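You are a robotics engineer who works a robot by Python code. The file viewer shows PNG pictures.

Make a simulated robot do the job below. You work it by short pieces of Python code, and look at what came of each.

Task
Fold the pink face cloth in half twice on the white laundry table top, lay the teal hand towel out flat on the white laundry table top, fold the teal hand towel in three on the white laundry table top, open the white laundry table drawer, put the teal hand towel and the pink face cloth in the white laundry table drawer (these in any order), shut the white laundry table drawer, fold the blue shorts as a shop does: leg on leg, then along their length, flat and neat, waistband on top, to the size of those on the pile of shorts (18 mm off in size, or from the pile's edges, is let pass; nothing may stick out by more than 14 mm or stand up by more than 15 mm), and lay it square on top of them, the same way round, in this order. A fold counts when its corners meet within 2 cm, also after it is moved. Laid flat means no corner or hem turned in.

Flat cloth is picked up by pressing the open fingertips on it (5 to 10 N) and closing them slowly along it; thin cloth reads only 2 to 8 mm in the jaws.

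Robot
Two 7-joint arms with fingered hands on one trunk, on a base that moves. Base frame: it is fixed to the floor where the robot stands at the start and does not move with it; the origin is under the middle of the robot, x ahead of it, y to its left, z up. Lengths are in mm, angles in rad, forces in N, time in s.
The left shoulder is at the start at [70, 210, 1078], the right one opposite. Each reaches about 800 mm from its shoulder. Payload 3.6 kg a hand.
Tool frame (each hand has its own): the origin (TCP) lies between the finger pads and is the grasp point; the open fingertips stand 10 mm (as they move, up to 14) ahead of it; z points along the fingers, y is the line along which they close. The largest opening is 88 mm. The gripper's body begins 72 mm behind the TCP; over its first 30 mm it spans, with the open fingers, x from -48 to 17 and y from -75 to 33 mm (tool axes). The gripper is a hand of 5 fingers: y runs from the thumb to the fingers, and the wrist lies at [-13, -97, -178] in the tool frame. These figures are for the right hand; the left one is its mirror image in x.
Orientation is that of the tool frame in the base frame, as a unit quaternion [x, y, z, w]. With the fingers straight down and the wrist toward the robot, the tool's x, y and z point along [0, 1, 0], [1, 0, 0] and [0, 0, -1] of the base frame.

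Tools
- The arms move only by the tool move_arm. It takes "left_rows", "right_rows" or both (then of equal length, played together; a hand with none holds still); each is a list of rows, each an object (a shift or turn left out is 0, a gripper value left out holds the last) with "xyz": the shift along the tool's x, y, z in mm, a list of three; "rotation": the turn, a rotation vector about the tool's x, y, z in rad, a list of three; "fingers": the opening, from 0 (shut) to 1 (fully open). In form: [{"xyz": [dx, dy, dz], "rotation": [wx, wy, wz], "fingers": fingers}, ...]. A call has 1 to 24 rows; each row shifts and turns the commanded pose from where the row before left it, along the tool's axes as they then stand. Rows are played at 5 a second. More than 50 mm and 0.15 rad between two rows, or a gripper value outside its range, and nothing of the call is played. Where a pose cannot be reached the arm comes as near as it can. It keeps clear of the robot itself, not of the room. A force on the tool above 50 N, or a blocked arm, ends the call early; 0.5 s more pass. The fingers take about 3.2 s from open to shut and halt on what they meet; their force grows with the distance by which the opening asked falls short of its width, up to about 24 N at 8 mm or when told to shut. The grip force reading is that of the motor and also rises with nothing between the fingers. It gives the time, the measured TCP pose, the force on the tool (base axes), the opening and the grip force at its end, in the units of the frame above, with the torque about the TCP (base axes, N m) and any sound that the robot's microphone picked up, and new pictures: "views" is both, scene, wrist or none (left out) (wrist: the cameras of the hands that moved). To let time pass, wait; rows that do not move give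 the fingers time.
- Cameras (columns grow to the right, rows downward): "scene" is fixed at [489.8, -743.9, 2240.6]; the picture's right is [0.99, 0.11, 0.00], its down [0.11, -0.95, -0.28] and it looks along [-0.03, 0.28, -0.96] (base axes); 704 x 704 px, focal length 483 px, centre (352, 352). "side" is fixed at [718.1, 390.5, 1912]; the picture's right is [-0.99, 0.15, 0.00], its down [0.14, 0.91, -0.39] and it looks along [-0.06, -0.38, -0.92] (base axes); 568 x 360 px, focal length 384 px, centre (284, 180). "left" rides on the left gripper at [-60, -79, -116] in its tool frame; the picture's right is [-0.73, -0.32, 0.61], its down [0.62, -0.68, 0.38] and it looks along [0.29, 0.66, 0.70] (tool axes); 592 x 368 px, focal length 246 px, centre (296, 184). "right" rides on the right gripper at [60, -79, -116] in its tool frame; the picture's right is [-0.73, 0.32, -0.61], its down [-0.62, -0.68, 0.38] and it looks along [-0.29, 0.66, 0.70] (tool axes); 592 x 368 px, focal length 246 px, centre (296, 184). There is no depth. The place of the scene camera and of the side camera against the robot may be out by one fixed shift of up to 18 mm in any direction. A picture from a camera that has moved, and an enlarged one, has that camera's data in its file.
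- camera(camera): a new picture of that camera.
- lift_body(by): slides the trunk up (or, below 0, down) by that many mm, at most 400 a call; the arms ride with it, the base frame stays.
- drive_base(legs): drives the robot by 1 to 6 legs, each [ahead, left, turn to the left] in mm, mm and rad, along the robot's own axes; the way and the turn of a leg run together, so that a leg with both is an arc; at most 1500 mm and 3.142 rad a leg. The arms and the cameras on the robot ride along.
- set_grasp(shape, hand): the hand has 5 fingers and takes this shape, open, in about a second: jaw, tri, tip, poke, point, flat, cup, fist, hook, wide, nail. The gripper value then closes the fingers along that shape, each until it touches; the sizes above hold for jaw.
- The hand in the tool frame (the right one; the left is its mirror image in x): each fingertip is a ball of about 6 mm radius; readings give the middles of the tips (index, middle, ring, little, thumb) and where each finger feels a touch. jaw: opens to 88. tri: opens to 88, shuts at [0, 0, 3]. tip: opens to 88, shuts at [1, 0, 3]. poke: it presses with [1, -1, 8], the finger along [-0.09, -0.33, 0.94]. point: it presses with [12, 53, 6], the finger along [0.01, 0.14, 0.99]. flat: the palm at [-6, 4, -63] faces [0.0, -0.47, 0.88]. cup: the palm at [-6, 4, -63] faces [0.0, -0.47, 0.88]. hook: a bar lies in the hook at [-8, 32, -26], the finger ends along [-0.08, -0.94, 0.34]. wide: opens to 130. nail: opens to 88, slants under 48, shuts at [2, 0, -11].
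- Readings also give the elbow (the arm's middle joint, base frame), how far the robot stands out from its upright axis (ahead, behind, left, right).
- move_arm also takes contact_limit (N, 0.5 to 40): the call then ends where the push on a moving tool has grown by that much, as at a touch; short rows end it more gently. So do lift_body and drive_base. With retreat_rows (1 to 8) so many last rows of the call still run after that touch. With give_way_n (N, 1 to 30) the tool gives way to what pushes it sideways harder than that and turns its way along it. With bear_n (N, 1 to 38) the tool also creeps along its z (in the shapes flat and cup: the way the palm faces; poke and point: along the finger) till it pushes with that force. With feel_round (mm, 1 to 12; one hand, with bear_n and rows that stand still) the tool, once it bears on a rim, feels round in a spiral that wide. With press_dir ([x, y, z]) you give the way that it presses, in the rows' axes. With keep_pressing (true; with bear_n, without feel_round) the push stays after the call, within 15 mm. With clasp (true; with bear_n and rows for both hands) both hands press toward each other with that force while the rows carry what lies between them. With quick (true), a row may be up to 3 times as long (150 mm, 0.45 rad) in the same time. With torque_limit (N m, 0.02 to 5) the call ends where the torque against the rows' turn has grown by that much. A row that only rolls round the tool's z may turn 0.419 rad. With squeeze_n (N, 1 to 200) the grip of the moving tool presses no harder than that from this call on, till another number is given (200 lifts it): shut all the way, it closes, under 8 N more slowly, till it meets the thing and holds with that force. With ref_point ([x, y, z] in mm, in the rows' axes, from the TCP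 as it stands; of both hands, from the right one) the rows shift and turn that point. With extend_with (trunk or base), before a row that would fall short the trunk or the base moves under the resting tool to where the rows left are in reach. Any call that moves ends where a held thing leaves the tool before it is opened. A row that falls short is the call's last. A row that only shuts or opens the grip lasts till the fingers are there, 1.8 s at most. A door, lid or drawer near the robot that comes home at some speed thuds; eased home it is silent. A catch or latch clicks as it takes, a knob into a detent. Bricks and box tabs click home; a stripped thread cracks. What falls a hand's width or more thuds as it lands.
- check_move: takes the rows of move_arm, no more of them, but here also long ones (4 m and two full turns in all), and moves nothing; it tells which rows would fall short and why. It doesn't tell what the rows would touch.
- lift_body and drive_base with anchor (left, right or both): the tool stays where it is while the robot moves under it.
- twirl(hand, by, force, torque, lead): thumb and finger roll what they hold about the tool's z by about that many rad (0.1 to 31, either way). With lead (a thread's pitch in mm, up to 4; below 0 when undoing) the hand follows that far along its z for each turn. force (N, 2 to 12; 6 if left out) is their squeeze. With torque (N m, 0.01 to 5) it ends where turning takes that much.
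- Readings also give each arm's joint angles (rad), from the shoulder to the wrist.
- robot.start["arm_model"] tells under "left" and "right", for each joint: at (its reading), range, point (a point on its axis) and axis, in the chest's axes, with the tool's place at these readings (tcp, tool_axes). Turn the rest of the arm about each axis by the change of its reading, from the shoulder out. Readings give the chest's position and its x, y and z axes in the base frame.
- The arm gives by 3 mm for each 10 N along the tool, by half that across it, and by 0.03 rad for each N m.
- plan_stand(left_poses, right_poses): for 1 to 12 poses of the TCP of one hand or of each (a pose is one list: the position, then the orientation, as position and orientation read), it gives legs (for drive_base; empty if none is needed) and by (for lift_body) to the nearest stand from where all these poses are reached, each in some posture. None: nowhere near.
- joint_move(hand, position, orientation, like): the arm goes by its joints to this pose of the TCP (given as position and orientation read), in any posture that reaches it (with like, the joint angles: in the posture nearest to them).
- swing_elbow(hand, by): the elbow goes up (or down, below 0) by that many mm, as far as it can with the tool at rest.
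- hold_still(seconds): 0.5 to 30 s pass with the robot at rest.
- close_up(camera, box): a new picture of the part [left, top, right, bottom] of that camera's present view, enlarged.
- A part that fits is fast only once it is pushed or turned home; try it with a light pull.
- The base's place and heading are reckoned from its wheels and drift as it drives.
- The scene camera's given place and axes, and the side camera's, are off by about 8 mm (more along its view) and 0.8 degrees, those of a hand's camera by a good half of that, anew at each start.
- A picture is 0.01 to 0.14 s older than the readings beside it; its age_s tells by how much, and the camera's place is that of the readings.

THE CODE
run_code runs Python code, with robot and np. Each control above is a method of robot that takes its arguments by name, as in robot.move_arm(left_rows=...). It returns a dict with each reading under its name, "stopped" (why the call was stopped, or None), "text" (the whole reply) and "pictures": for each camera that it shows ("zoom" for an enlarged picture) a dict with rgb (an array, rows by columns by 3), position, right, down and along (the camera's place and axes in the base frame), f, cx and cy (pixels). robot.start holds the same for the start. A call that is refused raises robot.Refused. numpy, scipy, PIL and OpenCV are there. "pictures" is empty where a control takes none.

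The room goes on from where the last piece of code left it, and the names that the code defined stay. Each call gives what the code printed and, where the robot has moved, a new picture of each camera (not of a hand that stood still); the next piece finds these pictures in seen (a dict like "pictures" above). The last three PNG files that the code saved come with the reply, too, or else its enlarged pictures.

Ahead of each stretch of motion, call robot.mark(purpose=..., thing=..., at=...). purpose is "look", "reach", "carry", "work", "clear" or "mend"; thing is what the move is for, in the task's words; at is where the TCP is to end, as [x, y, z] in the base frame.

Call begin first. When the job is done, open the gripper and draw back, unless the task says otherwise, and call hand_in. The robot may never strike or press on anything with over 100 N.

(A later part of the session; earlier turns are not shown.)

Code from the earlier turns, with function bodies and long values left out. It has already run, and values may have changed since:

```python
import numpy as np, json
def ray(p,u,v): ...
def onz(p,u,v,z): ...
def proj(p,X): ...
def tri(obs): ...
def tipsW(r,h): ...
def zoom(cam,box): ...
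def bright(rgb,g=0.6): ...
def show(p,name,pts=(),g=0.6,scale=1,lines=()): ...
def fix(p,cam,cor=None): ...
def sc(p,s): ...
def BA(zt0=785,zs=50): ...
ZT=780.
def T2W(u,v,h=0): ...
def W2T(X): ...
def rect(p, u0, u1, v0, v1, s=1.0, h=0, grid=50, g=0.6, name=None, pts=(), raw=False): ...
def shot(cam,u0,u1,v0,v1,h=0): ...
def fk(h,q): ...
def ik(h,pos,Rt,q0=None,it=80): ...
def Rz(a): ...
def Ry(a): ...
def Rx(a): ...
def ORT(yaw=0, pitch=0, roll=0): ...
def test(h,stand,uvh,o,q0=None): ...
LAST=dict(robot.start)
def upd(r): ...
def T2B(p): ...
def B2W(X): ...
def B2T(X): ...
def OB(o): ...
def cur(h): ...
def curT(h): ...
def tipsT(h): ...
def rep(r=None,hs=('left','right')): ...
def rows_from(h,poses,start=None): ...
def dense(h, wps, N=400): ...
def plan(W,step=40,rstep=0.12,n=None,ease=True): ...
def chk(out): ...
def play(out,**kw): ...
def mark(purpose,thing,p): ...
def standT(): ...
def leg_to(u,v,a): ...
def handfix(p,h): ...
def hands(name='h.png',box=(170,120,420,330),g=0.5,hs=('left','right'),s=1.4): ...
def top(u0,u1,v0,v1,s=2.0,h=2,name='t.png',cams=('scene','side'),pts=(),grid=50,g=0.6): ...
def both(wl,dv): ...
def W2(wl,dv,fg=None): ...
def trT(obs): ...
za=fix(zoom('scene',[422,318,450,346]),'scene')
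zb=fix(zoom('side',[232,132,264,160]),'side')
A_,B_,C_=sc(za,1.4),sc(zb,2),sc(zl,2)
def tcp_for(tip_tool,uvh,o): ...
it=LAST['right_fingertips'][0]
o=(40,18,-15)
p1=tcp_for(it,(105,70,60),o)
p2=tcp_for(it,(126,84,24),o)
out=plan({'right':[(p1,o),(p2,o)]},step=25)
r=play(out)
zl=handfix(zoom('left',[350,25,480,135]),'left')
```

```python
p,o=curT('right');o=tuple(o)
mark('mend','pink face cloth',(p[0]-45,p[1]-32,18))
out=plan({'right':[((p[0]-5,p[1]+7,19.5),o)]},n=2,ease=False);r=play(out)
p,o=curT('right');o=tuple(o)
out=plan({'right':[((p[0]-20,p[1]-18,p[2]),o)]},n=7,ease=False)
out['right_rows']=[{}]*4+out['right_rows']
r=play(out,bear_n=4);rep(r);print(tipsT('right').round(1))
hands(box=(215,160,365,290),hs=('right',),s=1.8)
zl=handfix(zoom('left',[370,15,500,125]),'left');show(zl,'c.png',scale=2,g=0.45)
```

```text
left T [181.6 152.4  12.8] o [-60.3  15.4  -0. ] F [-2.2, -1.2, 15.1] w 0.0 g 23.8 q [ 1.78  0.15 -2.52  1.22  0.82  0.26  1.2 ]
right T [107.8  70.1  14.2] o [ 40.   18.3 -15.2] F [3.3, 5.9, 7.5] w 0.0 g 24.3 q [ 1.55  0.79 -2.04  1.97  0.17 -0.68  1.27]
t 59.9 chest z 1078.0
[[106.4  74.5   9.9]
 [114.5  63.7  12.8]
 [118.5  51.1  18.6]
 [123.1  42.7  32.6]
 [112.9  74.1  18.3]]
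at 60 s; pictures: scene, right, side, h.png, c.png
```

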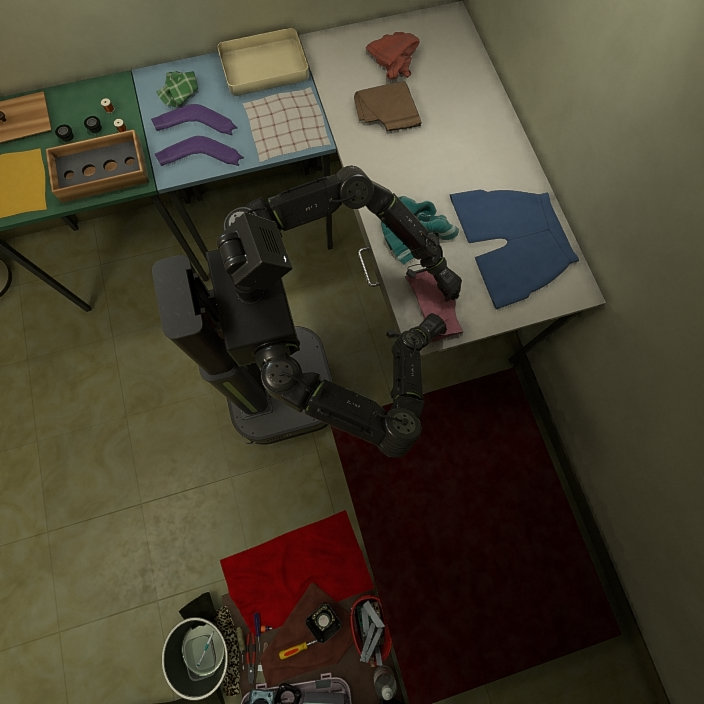

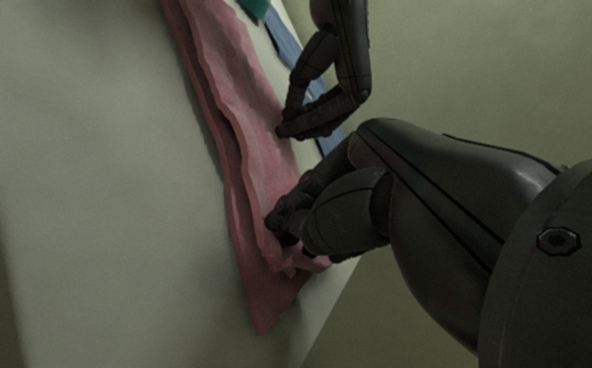

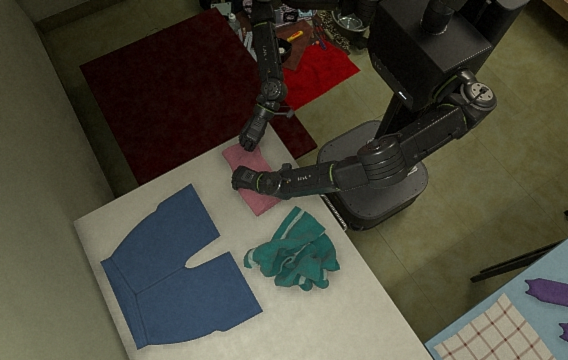

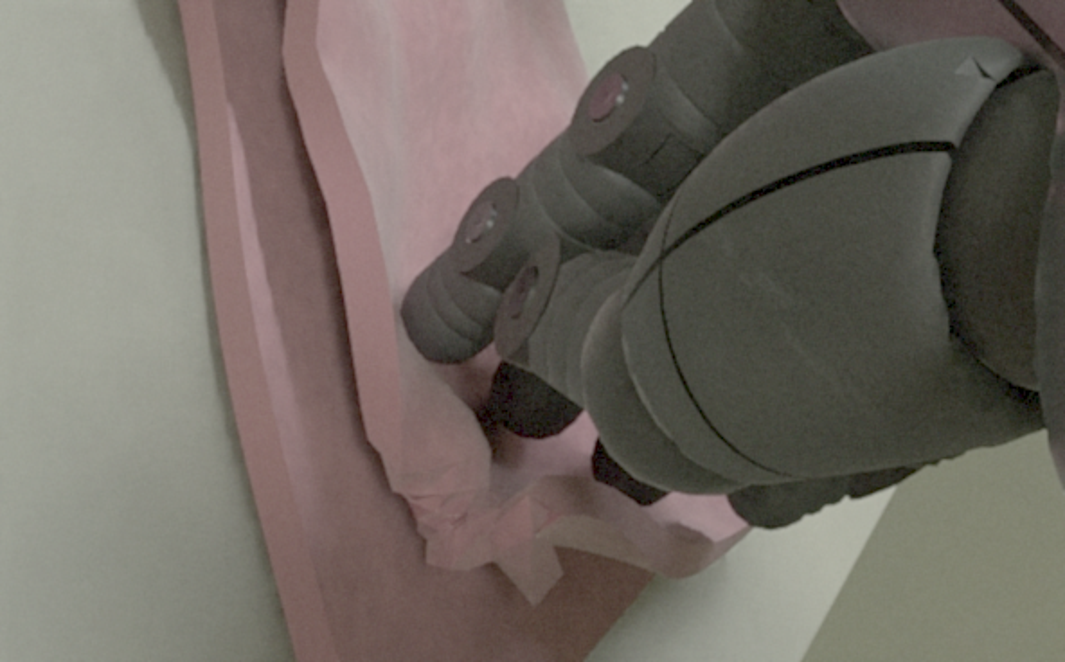

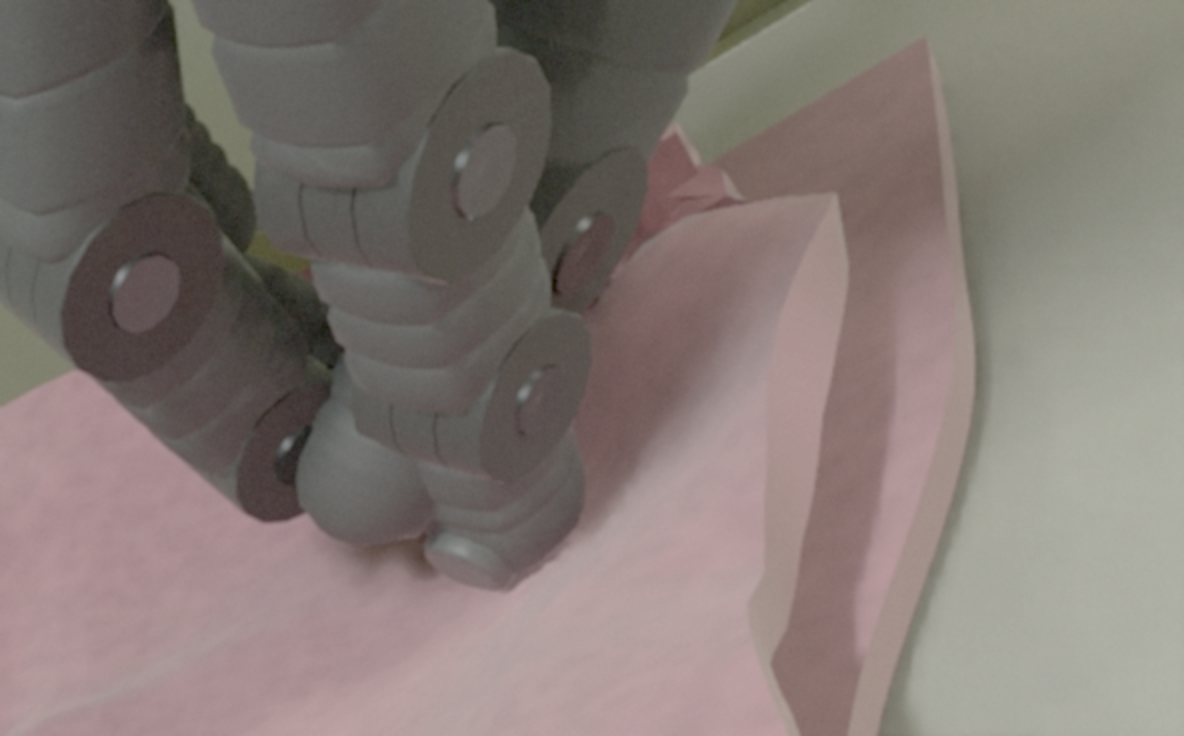

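```python
top(0,260,0,330,name='t.png',s=2.4)
print(tipsT('left').round(1))
```

```text
[[177.  151.7  10.9]
 [191.4 155.   11.3]
 [200.1 165.7  11.8]
 [211.7 172.5  22.5]
 [184.7 150.7  14.3]]
at 63 s; pictures: t.png
```

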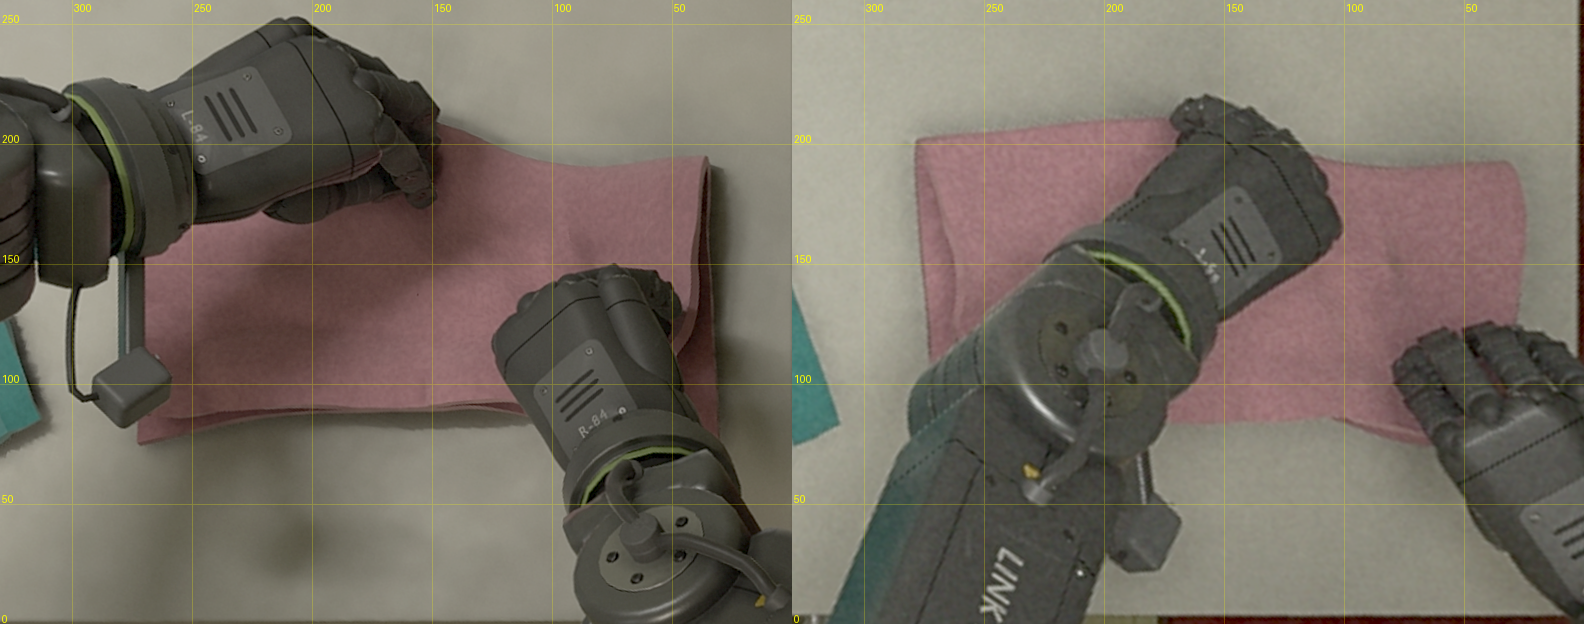

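```python
p,o=curT('right');o=tuple(o)
out=plan({'right':[((p[0]-2,p[1]-2,p[2]+2.5),o),((p[0]-14,p[1]-14,p[2]+3),o)]},n=6,ease=False)
r=play(out,contact_limit=12);rep(r);print(tipsT('right').round(1))
hands(box=(215,160,365,290),hs=('right',),s=1.8)
zl=handfix(zoom('left',[370,15,500,125]),'left');show(zl,'c.png',scale=2,g=0.45)
```

```text
left T [181.6 152.   12.8] o [-60.3  15.4  -0. ] F [-2.5, -1.5, 15.5] w 0.0 g 24.1 q [ 1.78  0.15 -2.52  1.22  0.82  0.26  1.2 ]
right T [93.6 55.9 16.5] o [ 40.1  18.  -15.2] F [2.1, 5.0, 4.5] w 0.0 g 23.9 q [ 1.55  0.86 -2.05  2.03  0.16 -0.68  1.25]
t 66.3 chest z 1077.9
[[ 92.1  60.3  12.2]
 [100.3  49.5  15.1]
 [104.3  36.9  20.9]
 [109.   28.6  34.9]
 [ 98.4  60.   20.9]]
at 67 s; pictures: scene, right, side, h.png, c.png
```

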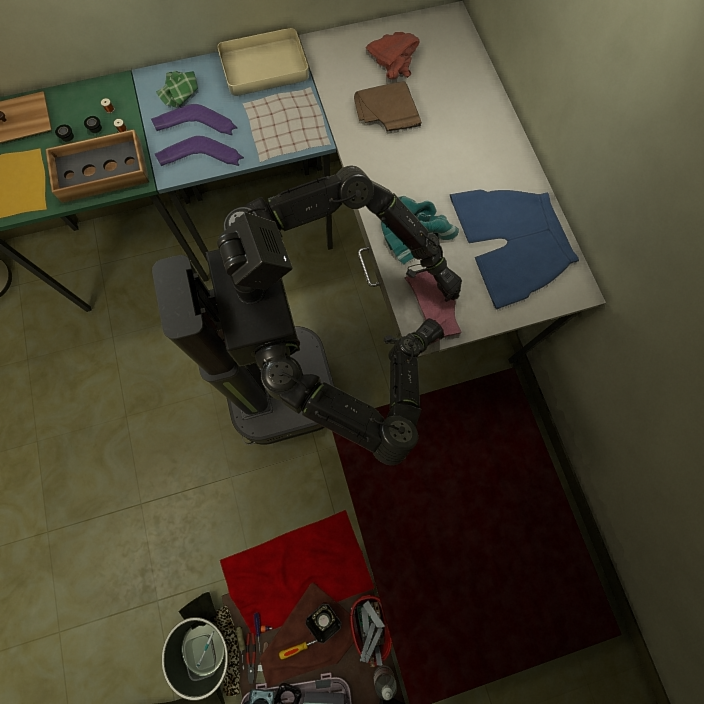

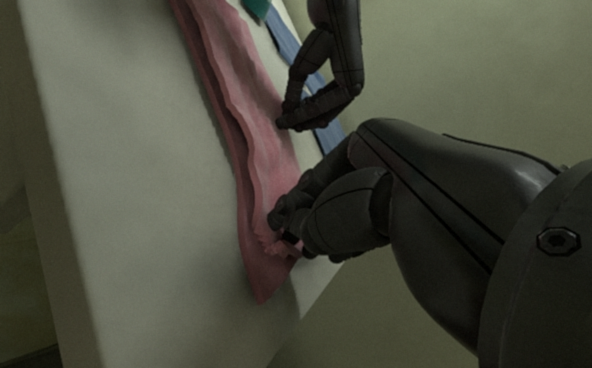

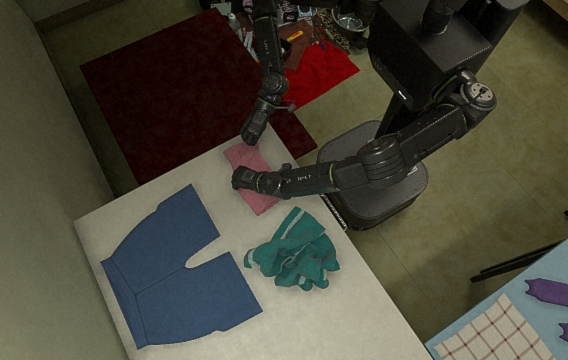

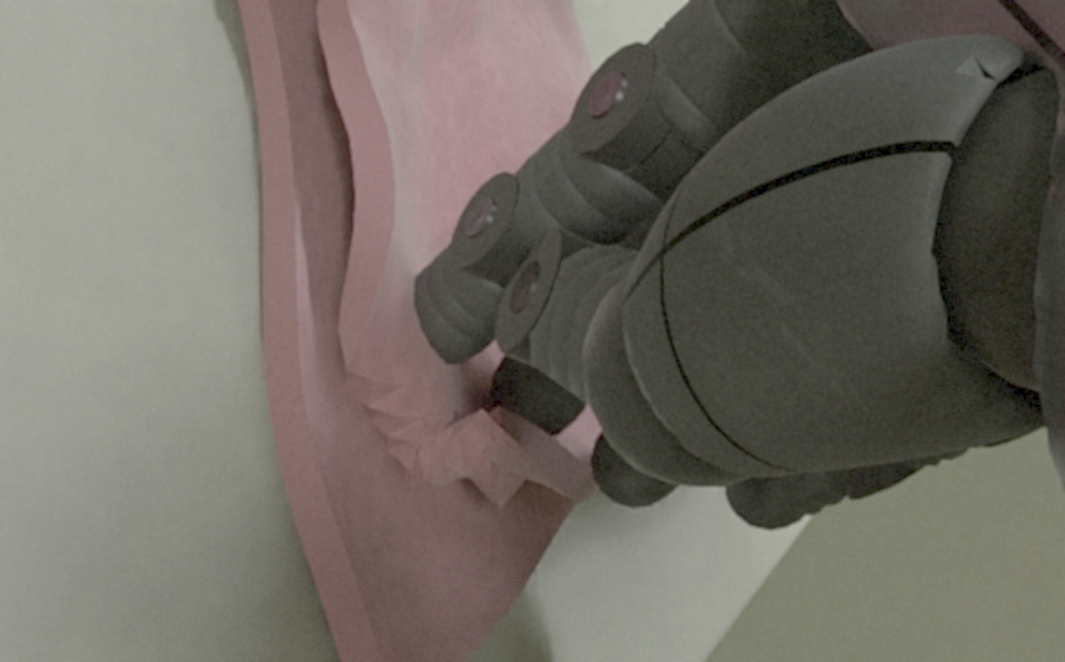

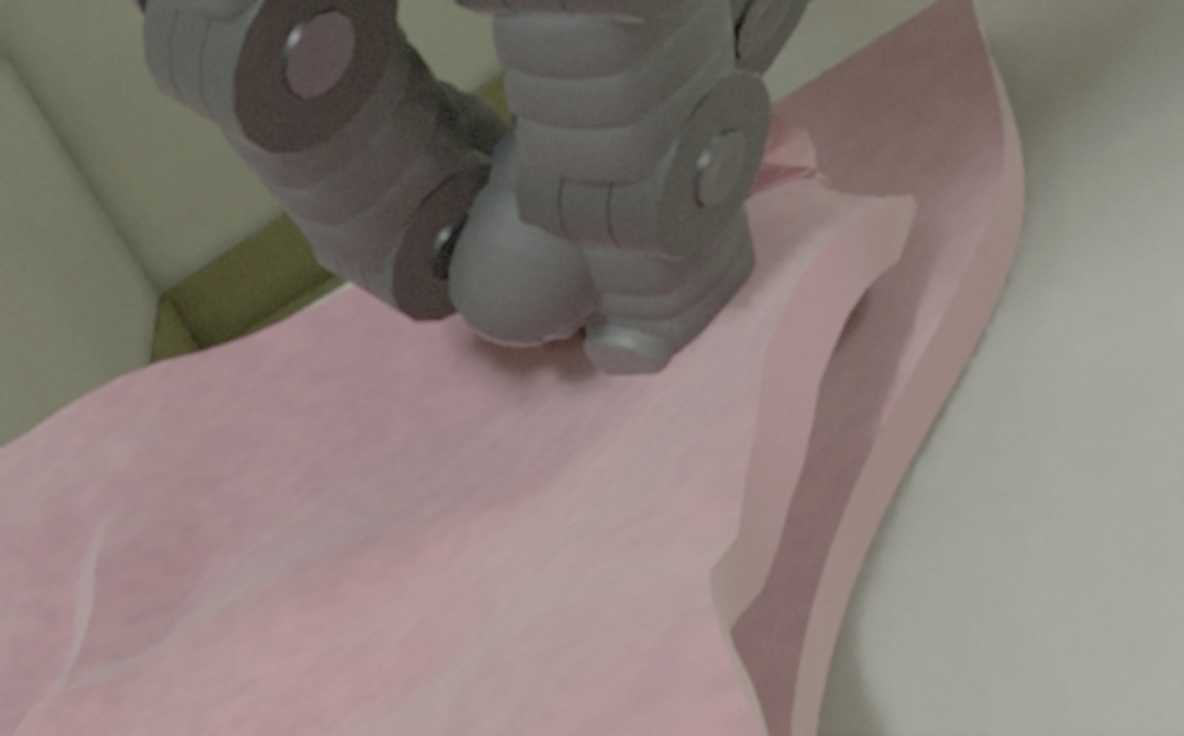

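```python
p,o=curT('right');o=tuple(o)
out=plan({'right':[((p[0]-12,p[1]-15,p[2]+0.5),o)]},n=6,ease=False)
r=play(out,contact_limit=14);rep(r);print(tipsT('right').round(1))
hands(box=(215,160,365,290),hs=('right',),s=1.8)
zl=handfix(zoom('left',[380,5,510,115]),'left');show(zl,'c.png',scale=2,g=0.45)
```

```text
left T [181.5 151.7  12.8] o [-60.3  15.4  -0. ] F [-2.8, -1.0, 15.5] w 0.0 g 24.1 q [ 1.78  0.15 -2.53  1.22  0.82  0.26  1.2 ]
right T [80.4 38.7 14.6] o [ 40.   17.8 -14.9] F [0.8, 2.5, 2.1] w 0.0 g 24.0 q [ 1.55  0.93 -2.05  2.08  0.14 -0.67  1.24]
t 70.6 chest z 1077.8
[[76.8 41.2 11.3]
 [88.8 30.7 13.2]
 [91.2 19.6 18.9]
 [95.9 11.3 33. ]
 [87.1 42.7 20.5]]
at 71 s; pictures: scene, right, side, h.png, c.png
```

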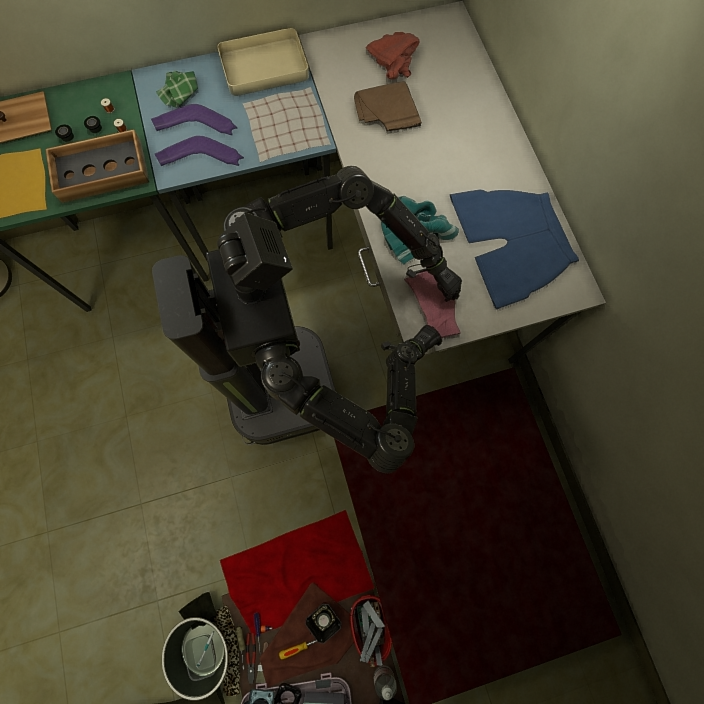

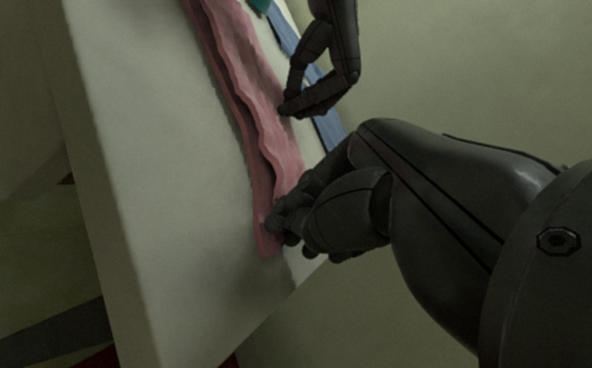

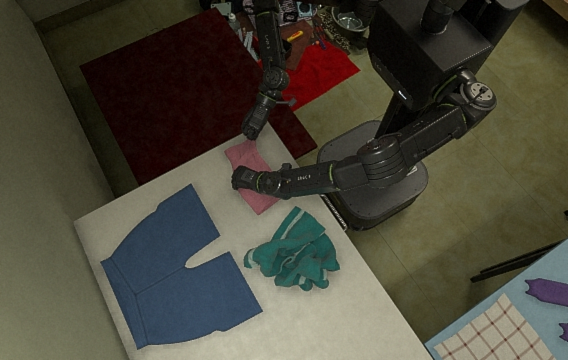

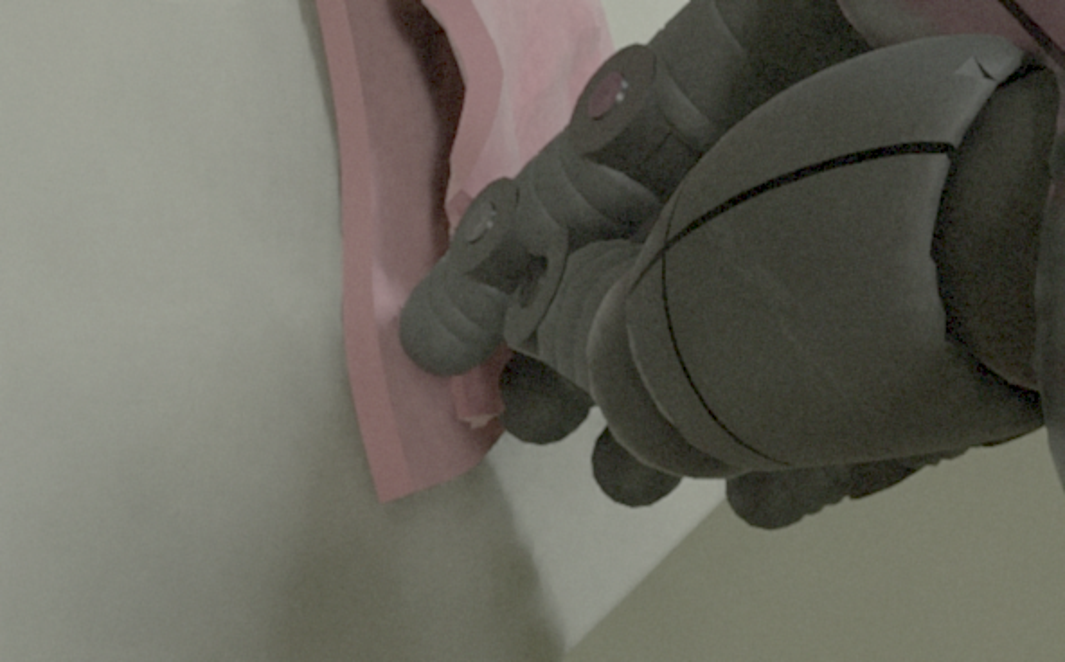

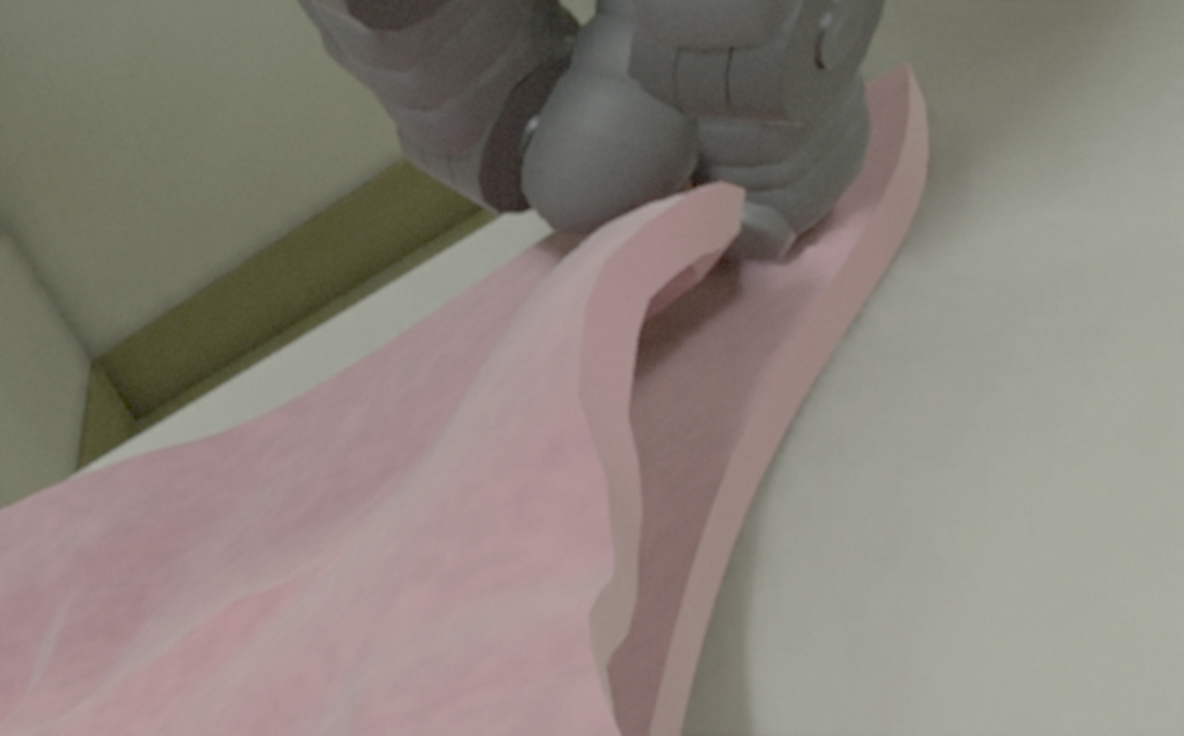

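```python
p,o=curT('right');o=tuple(o)
out=plan({'right':[((p[0]-12,p[1]-10,p[2]+1),o),((p[0]-30,p[1]-20,p[2]+14),(40,15,-8)),((p[0]-55,p[1]-30,70),(40,10,0))]},step=10)
r=play(out);rep(r)
za=fix(zoom('scene',[420,318,450,348]),'scene');show(za,'a.png',scale=1.4)
top(0,260,0,330,name='t.png',s=2.4)
hands(box=(170,110,330,250),hs=('right',),s=1.8)
```

```text
left T [181.8 151.7  12.7] o [-60.3  15.3   0. ] F [-2.4, -0.2, 15.6] w 0.0 g 24.1 q [ 1.78  0.15 -2.52  1.22  0.81  0.26  1.21]
right T [25.5  8.  68.8] o [39.9 10.1 -0.3] F [-0.1, 0.0, -0.4] w 0.0 g 3.0 q [ 1.9   1.13 -2.21  2.2   0.94 -0.48  0.72]
t 76.2 chest z 1078.9
at 76 s; pictures: scene, right, side, a.png, t.png, h.png
```

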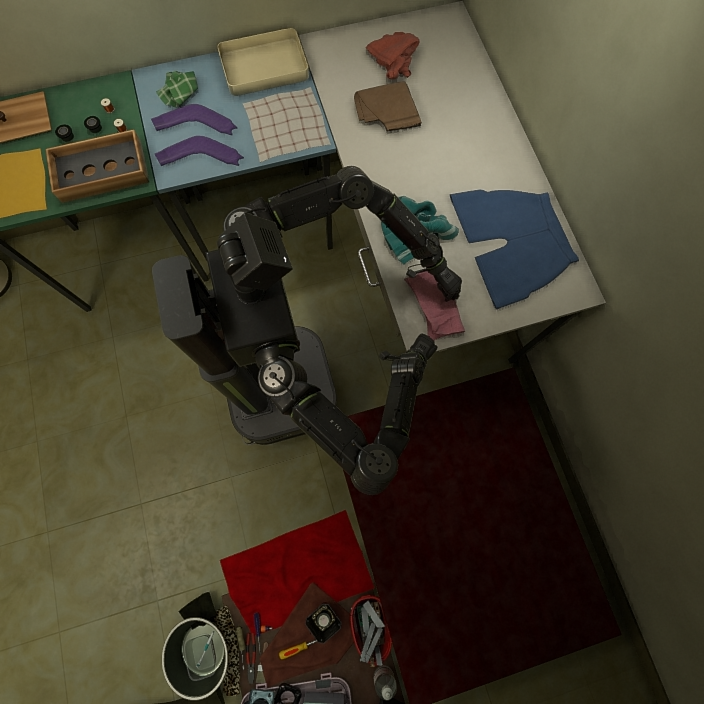

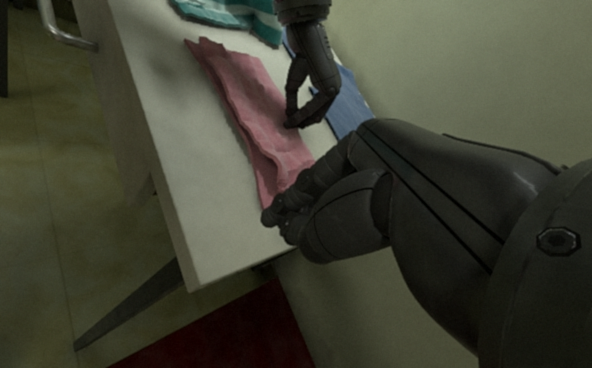

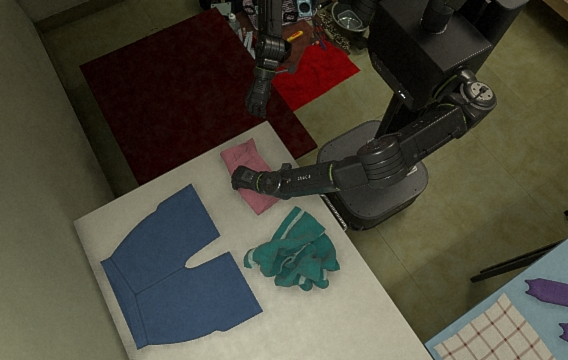

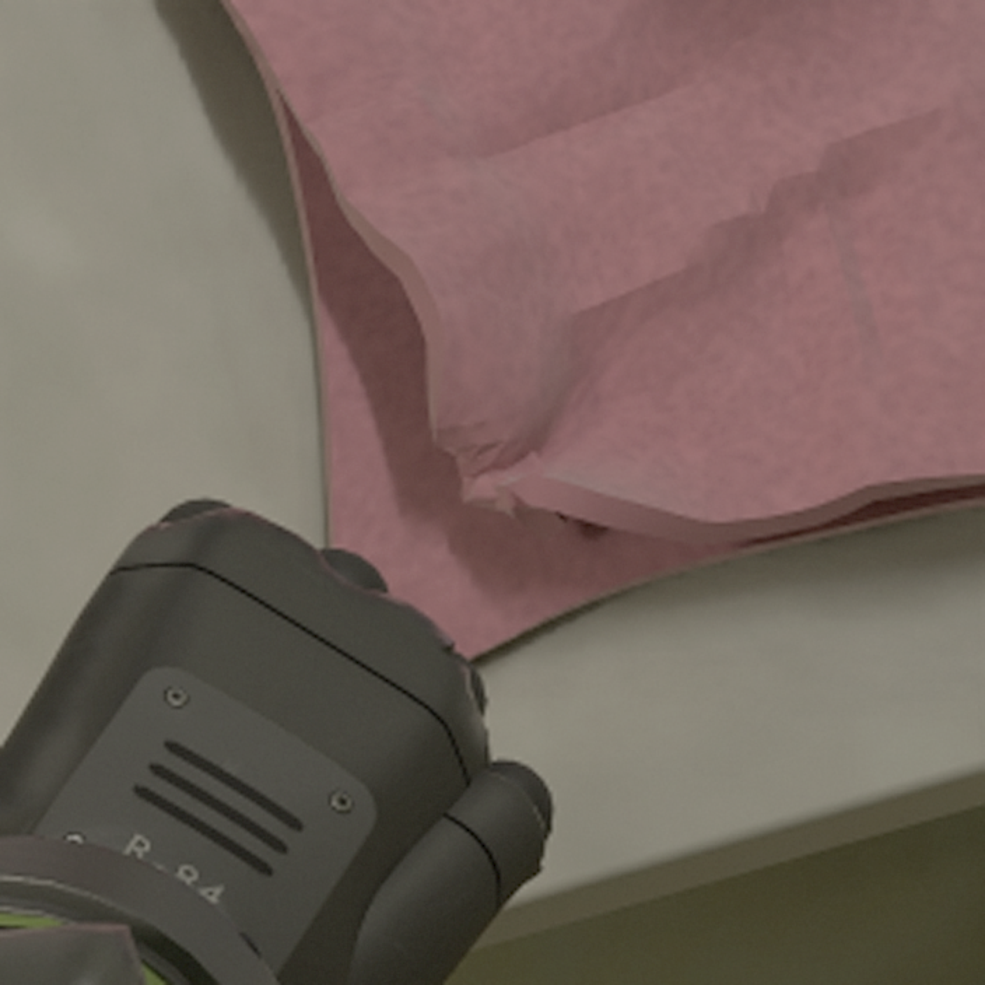

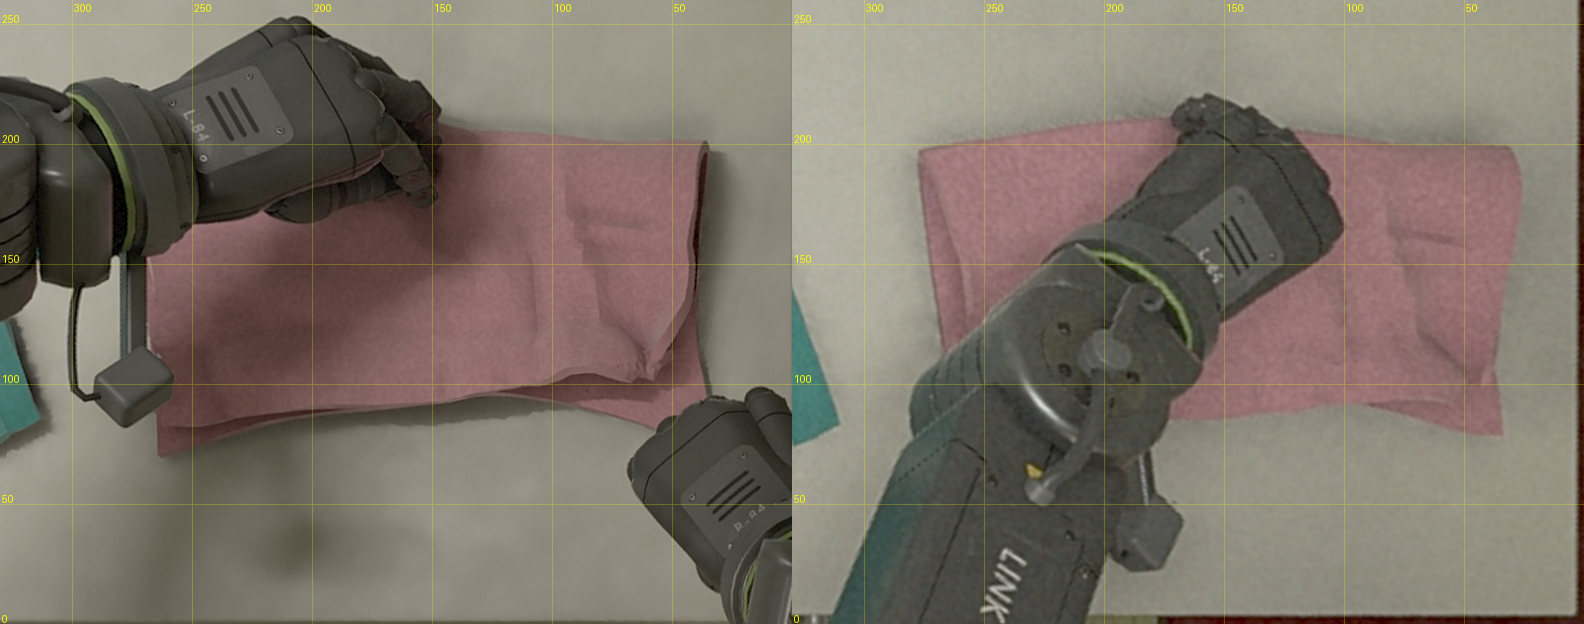

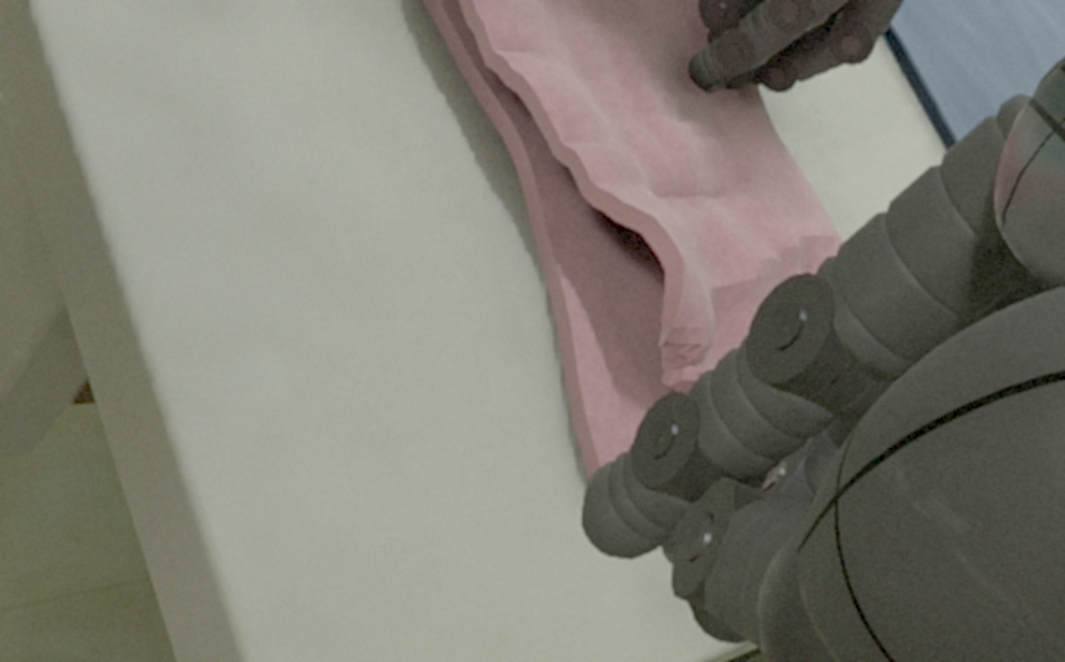

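```python
zb=fix(zoom('side',[232,132,264,160]),'side');show(zb,'b.png',scale=2)
zl=handfix(zoom('left',[390,20,480,110]),'left');show(zl,'c.png',scale=2,g=0.45)
for o in [(100,0),(120,0),(135,0)]: print(test('right',(-444,184,-0.013,1078),(98,52,20),o))
```

```text
r (98, 52, 20) (100, 0) err 0 0.00 margin 0.21 q [ 1.33  0.63 -1.5   1.27  2.02 -1.2  -1.27] elbow [-123. -188.  237.]
r (98, 52, 20) (120, 0) err 0 0.00 margin 0.02 q [ 1.43  0.49 -1.66  1.06  2.2  -1.39 -1.66] elbow [-100. -152.  256.]
r (98, 52, 20) (135, 0) err 17 0.08 margin 0.00 q [ 1.54  0.36 -1.94  0.9   2.41 -1.41 -1.99] elbow [ -84. -115.  280.]
at 76 s; pictures: b.png, c.png
```

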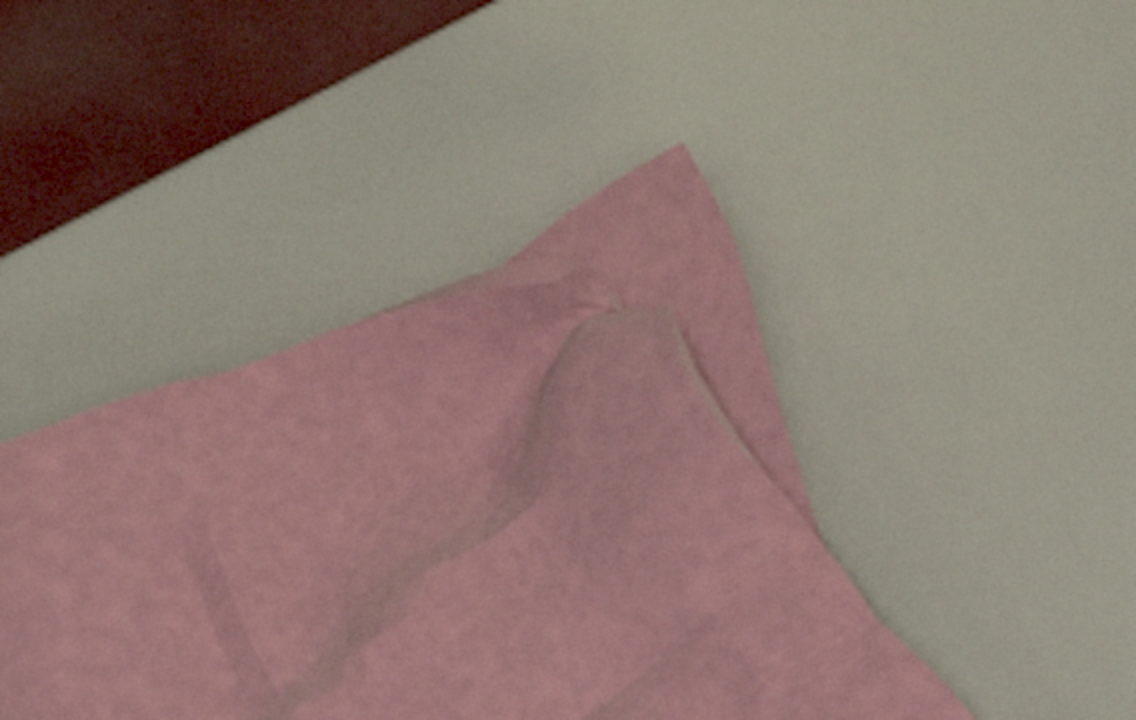

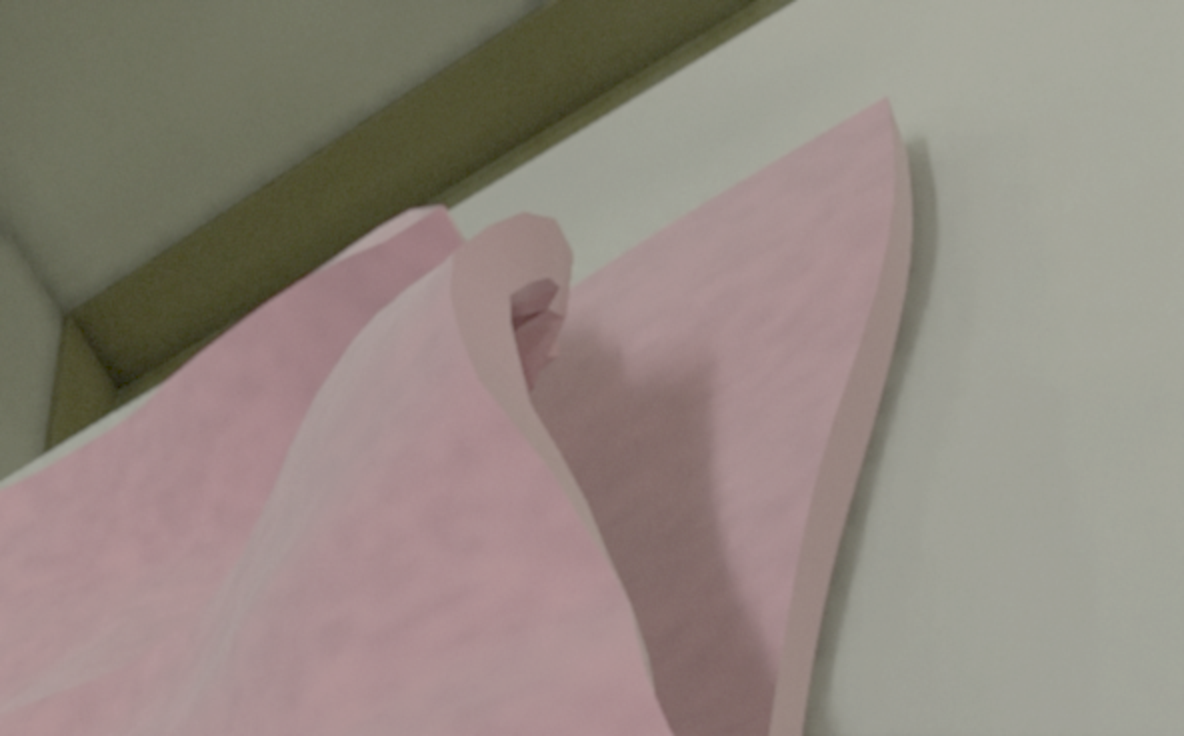

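```python
A_,B_,C_=sc(za,1.4),sc(zb,2),sc(zl,2)
print('left front',trT([(A_,435,438),(B_,672,312),(C_,545,216)]))
print('hook',trT([(A_,535,460),(B_,585,275),(C_,440,207)]))
print('bottom',trT([(B_,684,144),(C_,888,98)]))
o=(35,45,0);thumb=[0,-19.5,2.5]
p1=tcp_for(thumb,(62,30,26),o);p2=tcp_for(thumb,(82,43,14.5),o)
print(p1,p2)
out=plan({'right':[(p1,o,0.3),(p2,o,0.3)]},step=14,rstep=0.1);c_=chk(out)
mark('mend','pink face cloth',p2)
r=play(out);rep(r);print(tipsT('right').round(1))
hands(box=(215,160,365,290),hs=('right',),s=1.8)
zl=handfix(zoom('left',[380,5,510,115]),'left');show(zl,'c.png',scale=2,g=0.45)
```

```text
left front (array([96.5, 63.6, 23.3]), [2.0, 1.8, 2.7])
hook (array([104.7,  55.5,  25.6]), [2.0, 1.9, 0.2])
bottom (array([80.5, 37.1,  6.9]), [1.2, 1.2])
[71.847 36.895 41.556] [91.847 49.895 30.056]
11 rows: every row is in reach
right fingertips at the last pose, as now bent (base frame): [[727.0, -223.0, 809.0], [743.0, -233.0, 808.0], [754.0, -241.0, 812.0], [762.0, -253.0, 820.0], [734.0, -229.0, 814.0]]
left T [181.8 151.7  12.7] o [-60.3  15.3   0.1] F [-2.4, 0.1, 15.4] w 0.0 g 24.7 q [ 1.78  0.15 -2.52  1.22  0.81  0.26  1.21]
right T [91.7 50.5 30.5] o [35.1 44.6  0. ] F [-0.1, 0.2, -0.4] w 24.6 g 0.0 q [ 0.72  1.02 -1.25  1.96 -0.77 -0.3   1.84]
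t 79.0 chest z 1078.7
[[102.6  64.9  41.7]
 [110.2  52.1  41. ]
 [116.3  39.5  44.7]
 [119.4  25.6  52.1]
 [ 81.3  43.7  14.2]]
at 79 s; pictures: scene, right, side, h.png, c.png
```

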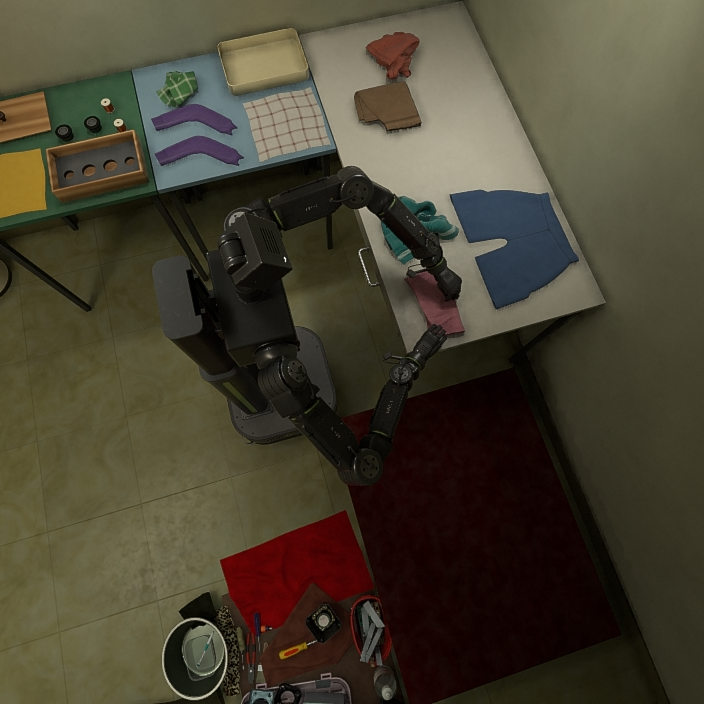

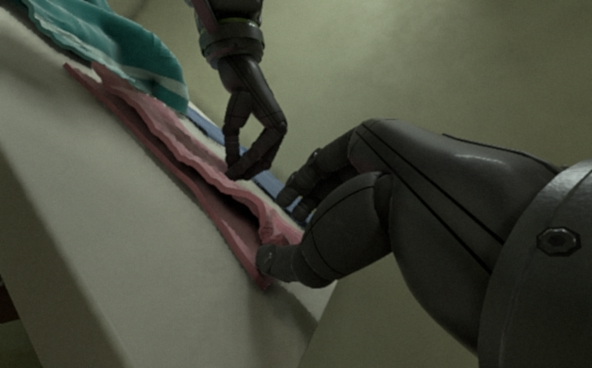

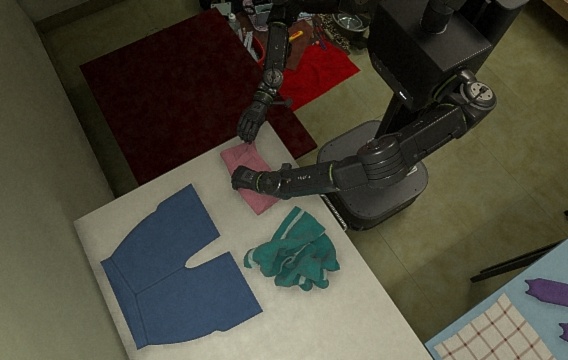

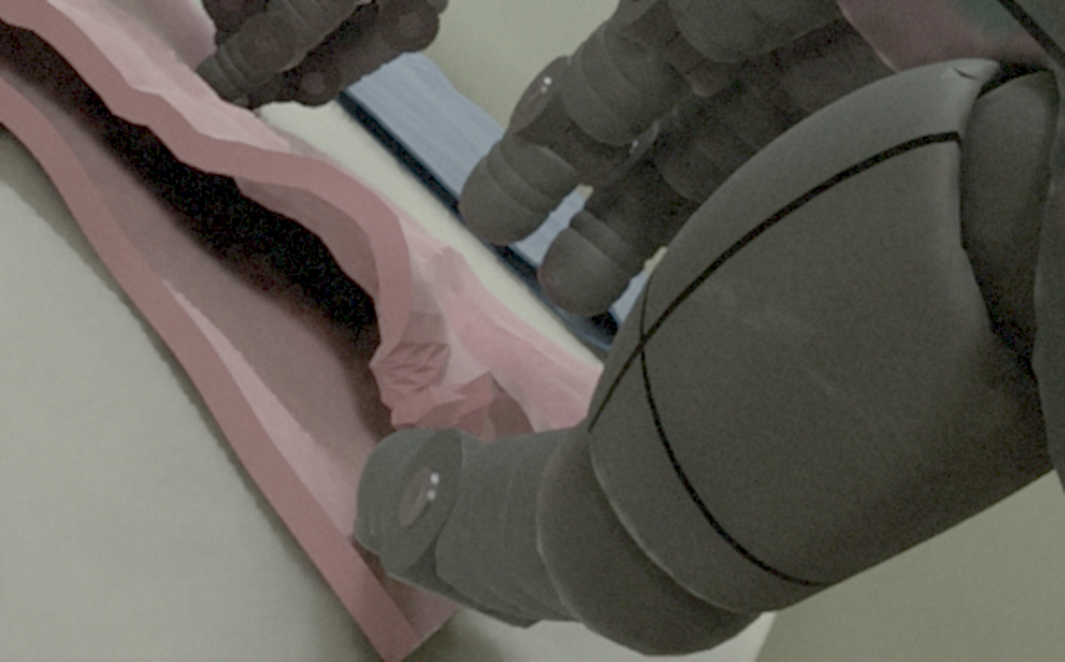

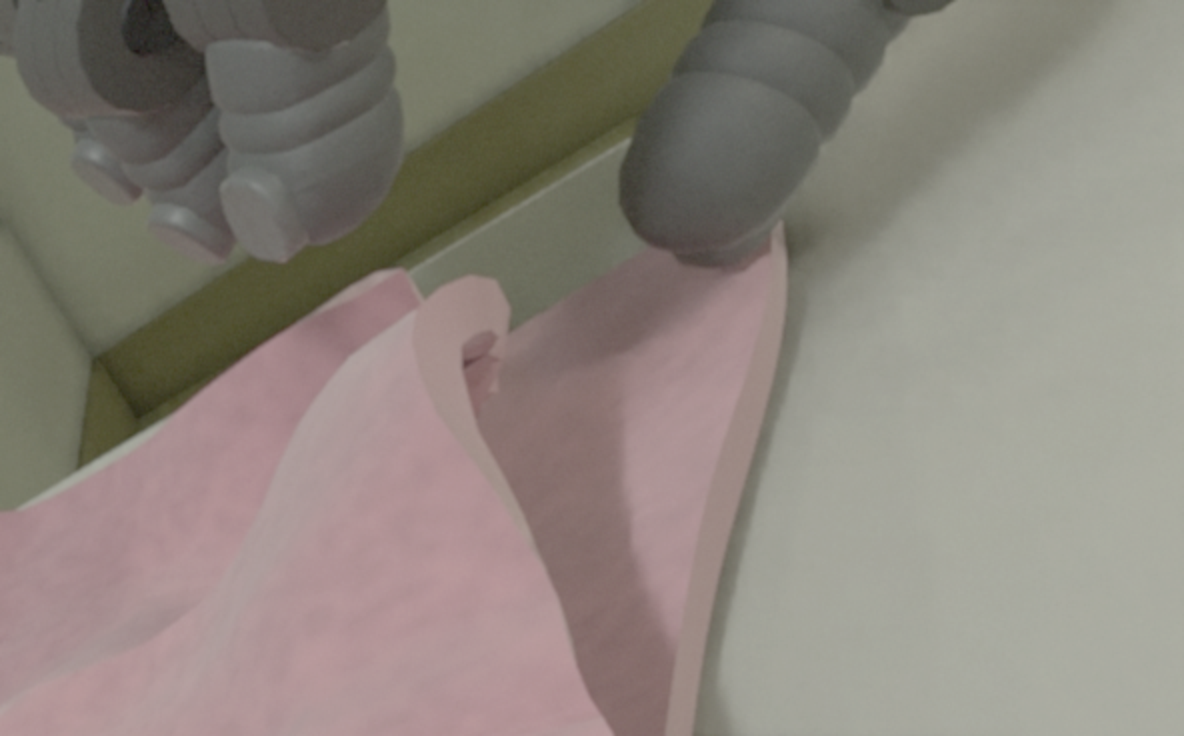

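```python
o=(35,45,0)
p2=tcp_for([0,-19.5,2.5],(103,58,13.8),o);p3=tcp_for([0,-9.5,2.5],(104,58.5,14.2),o)
print(p2,p3)
mark('mend','pink face cloth',p3)
r=play(plan({'right':[(p2,o,0.3)]},n=5,ease=False))
hands(box=(215,160,365,290),hs=('right',),s=1.8,name='h0.png')
out=plan({'right':[(p3,o)]},n=5,ease=False)
for i,row in enumerate(out['right_rows']): row['fingers']=[0.24,0.18,0.12,0.06,0][i]
out['right_rows']+=[{}]*4
r=play(out,squeeze_n=4);rep(r);print(tipsT('right').round(1))
hands(box=(215,160,365,290),hs=('right',),s=1.8)
zl=handfix(zoom('left',[380,5,510,115]),'left');show(zl,'c.png',scale=2,g=0.45)
```

```text
[112.847  64.895  29.356] [108.055  61.339  22.685]
left T [181.8 151.7  12.7] o [-60.3  15.4  -0. ] F [-2.4, -0.1, 15.5] w 0.0 g 23.8 q [ 1.78  0.15 -2.52  1.22  0.81  0.26  1.21]
right T [107.7  61.3  22.7] o [35.  45.2 -0.4] F [0.2, -0.2, 0.5] w 0.0 g 4.6 q [ 0.72  0.95 -1.24  1.89 -0.77 -0.3   1.82]
t 82.7 chest z 1078.7
[[106.3  66.3  20.6]
 [117.5  56.7  19.9]
 [119.   41.3  21.5]
 [122.   28.3  28.9]
 [105.   60.4  14.8]]
at 83 s; pictures: scene, right, side, h0.png, h.png, c.png
```

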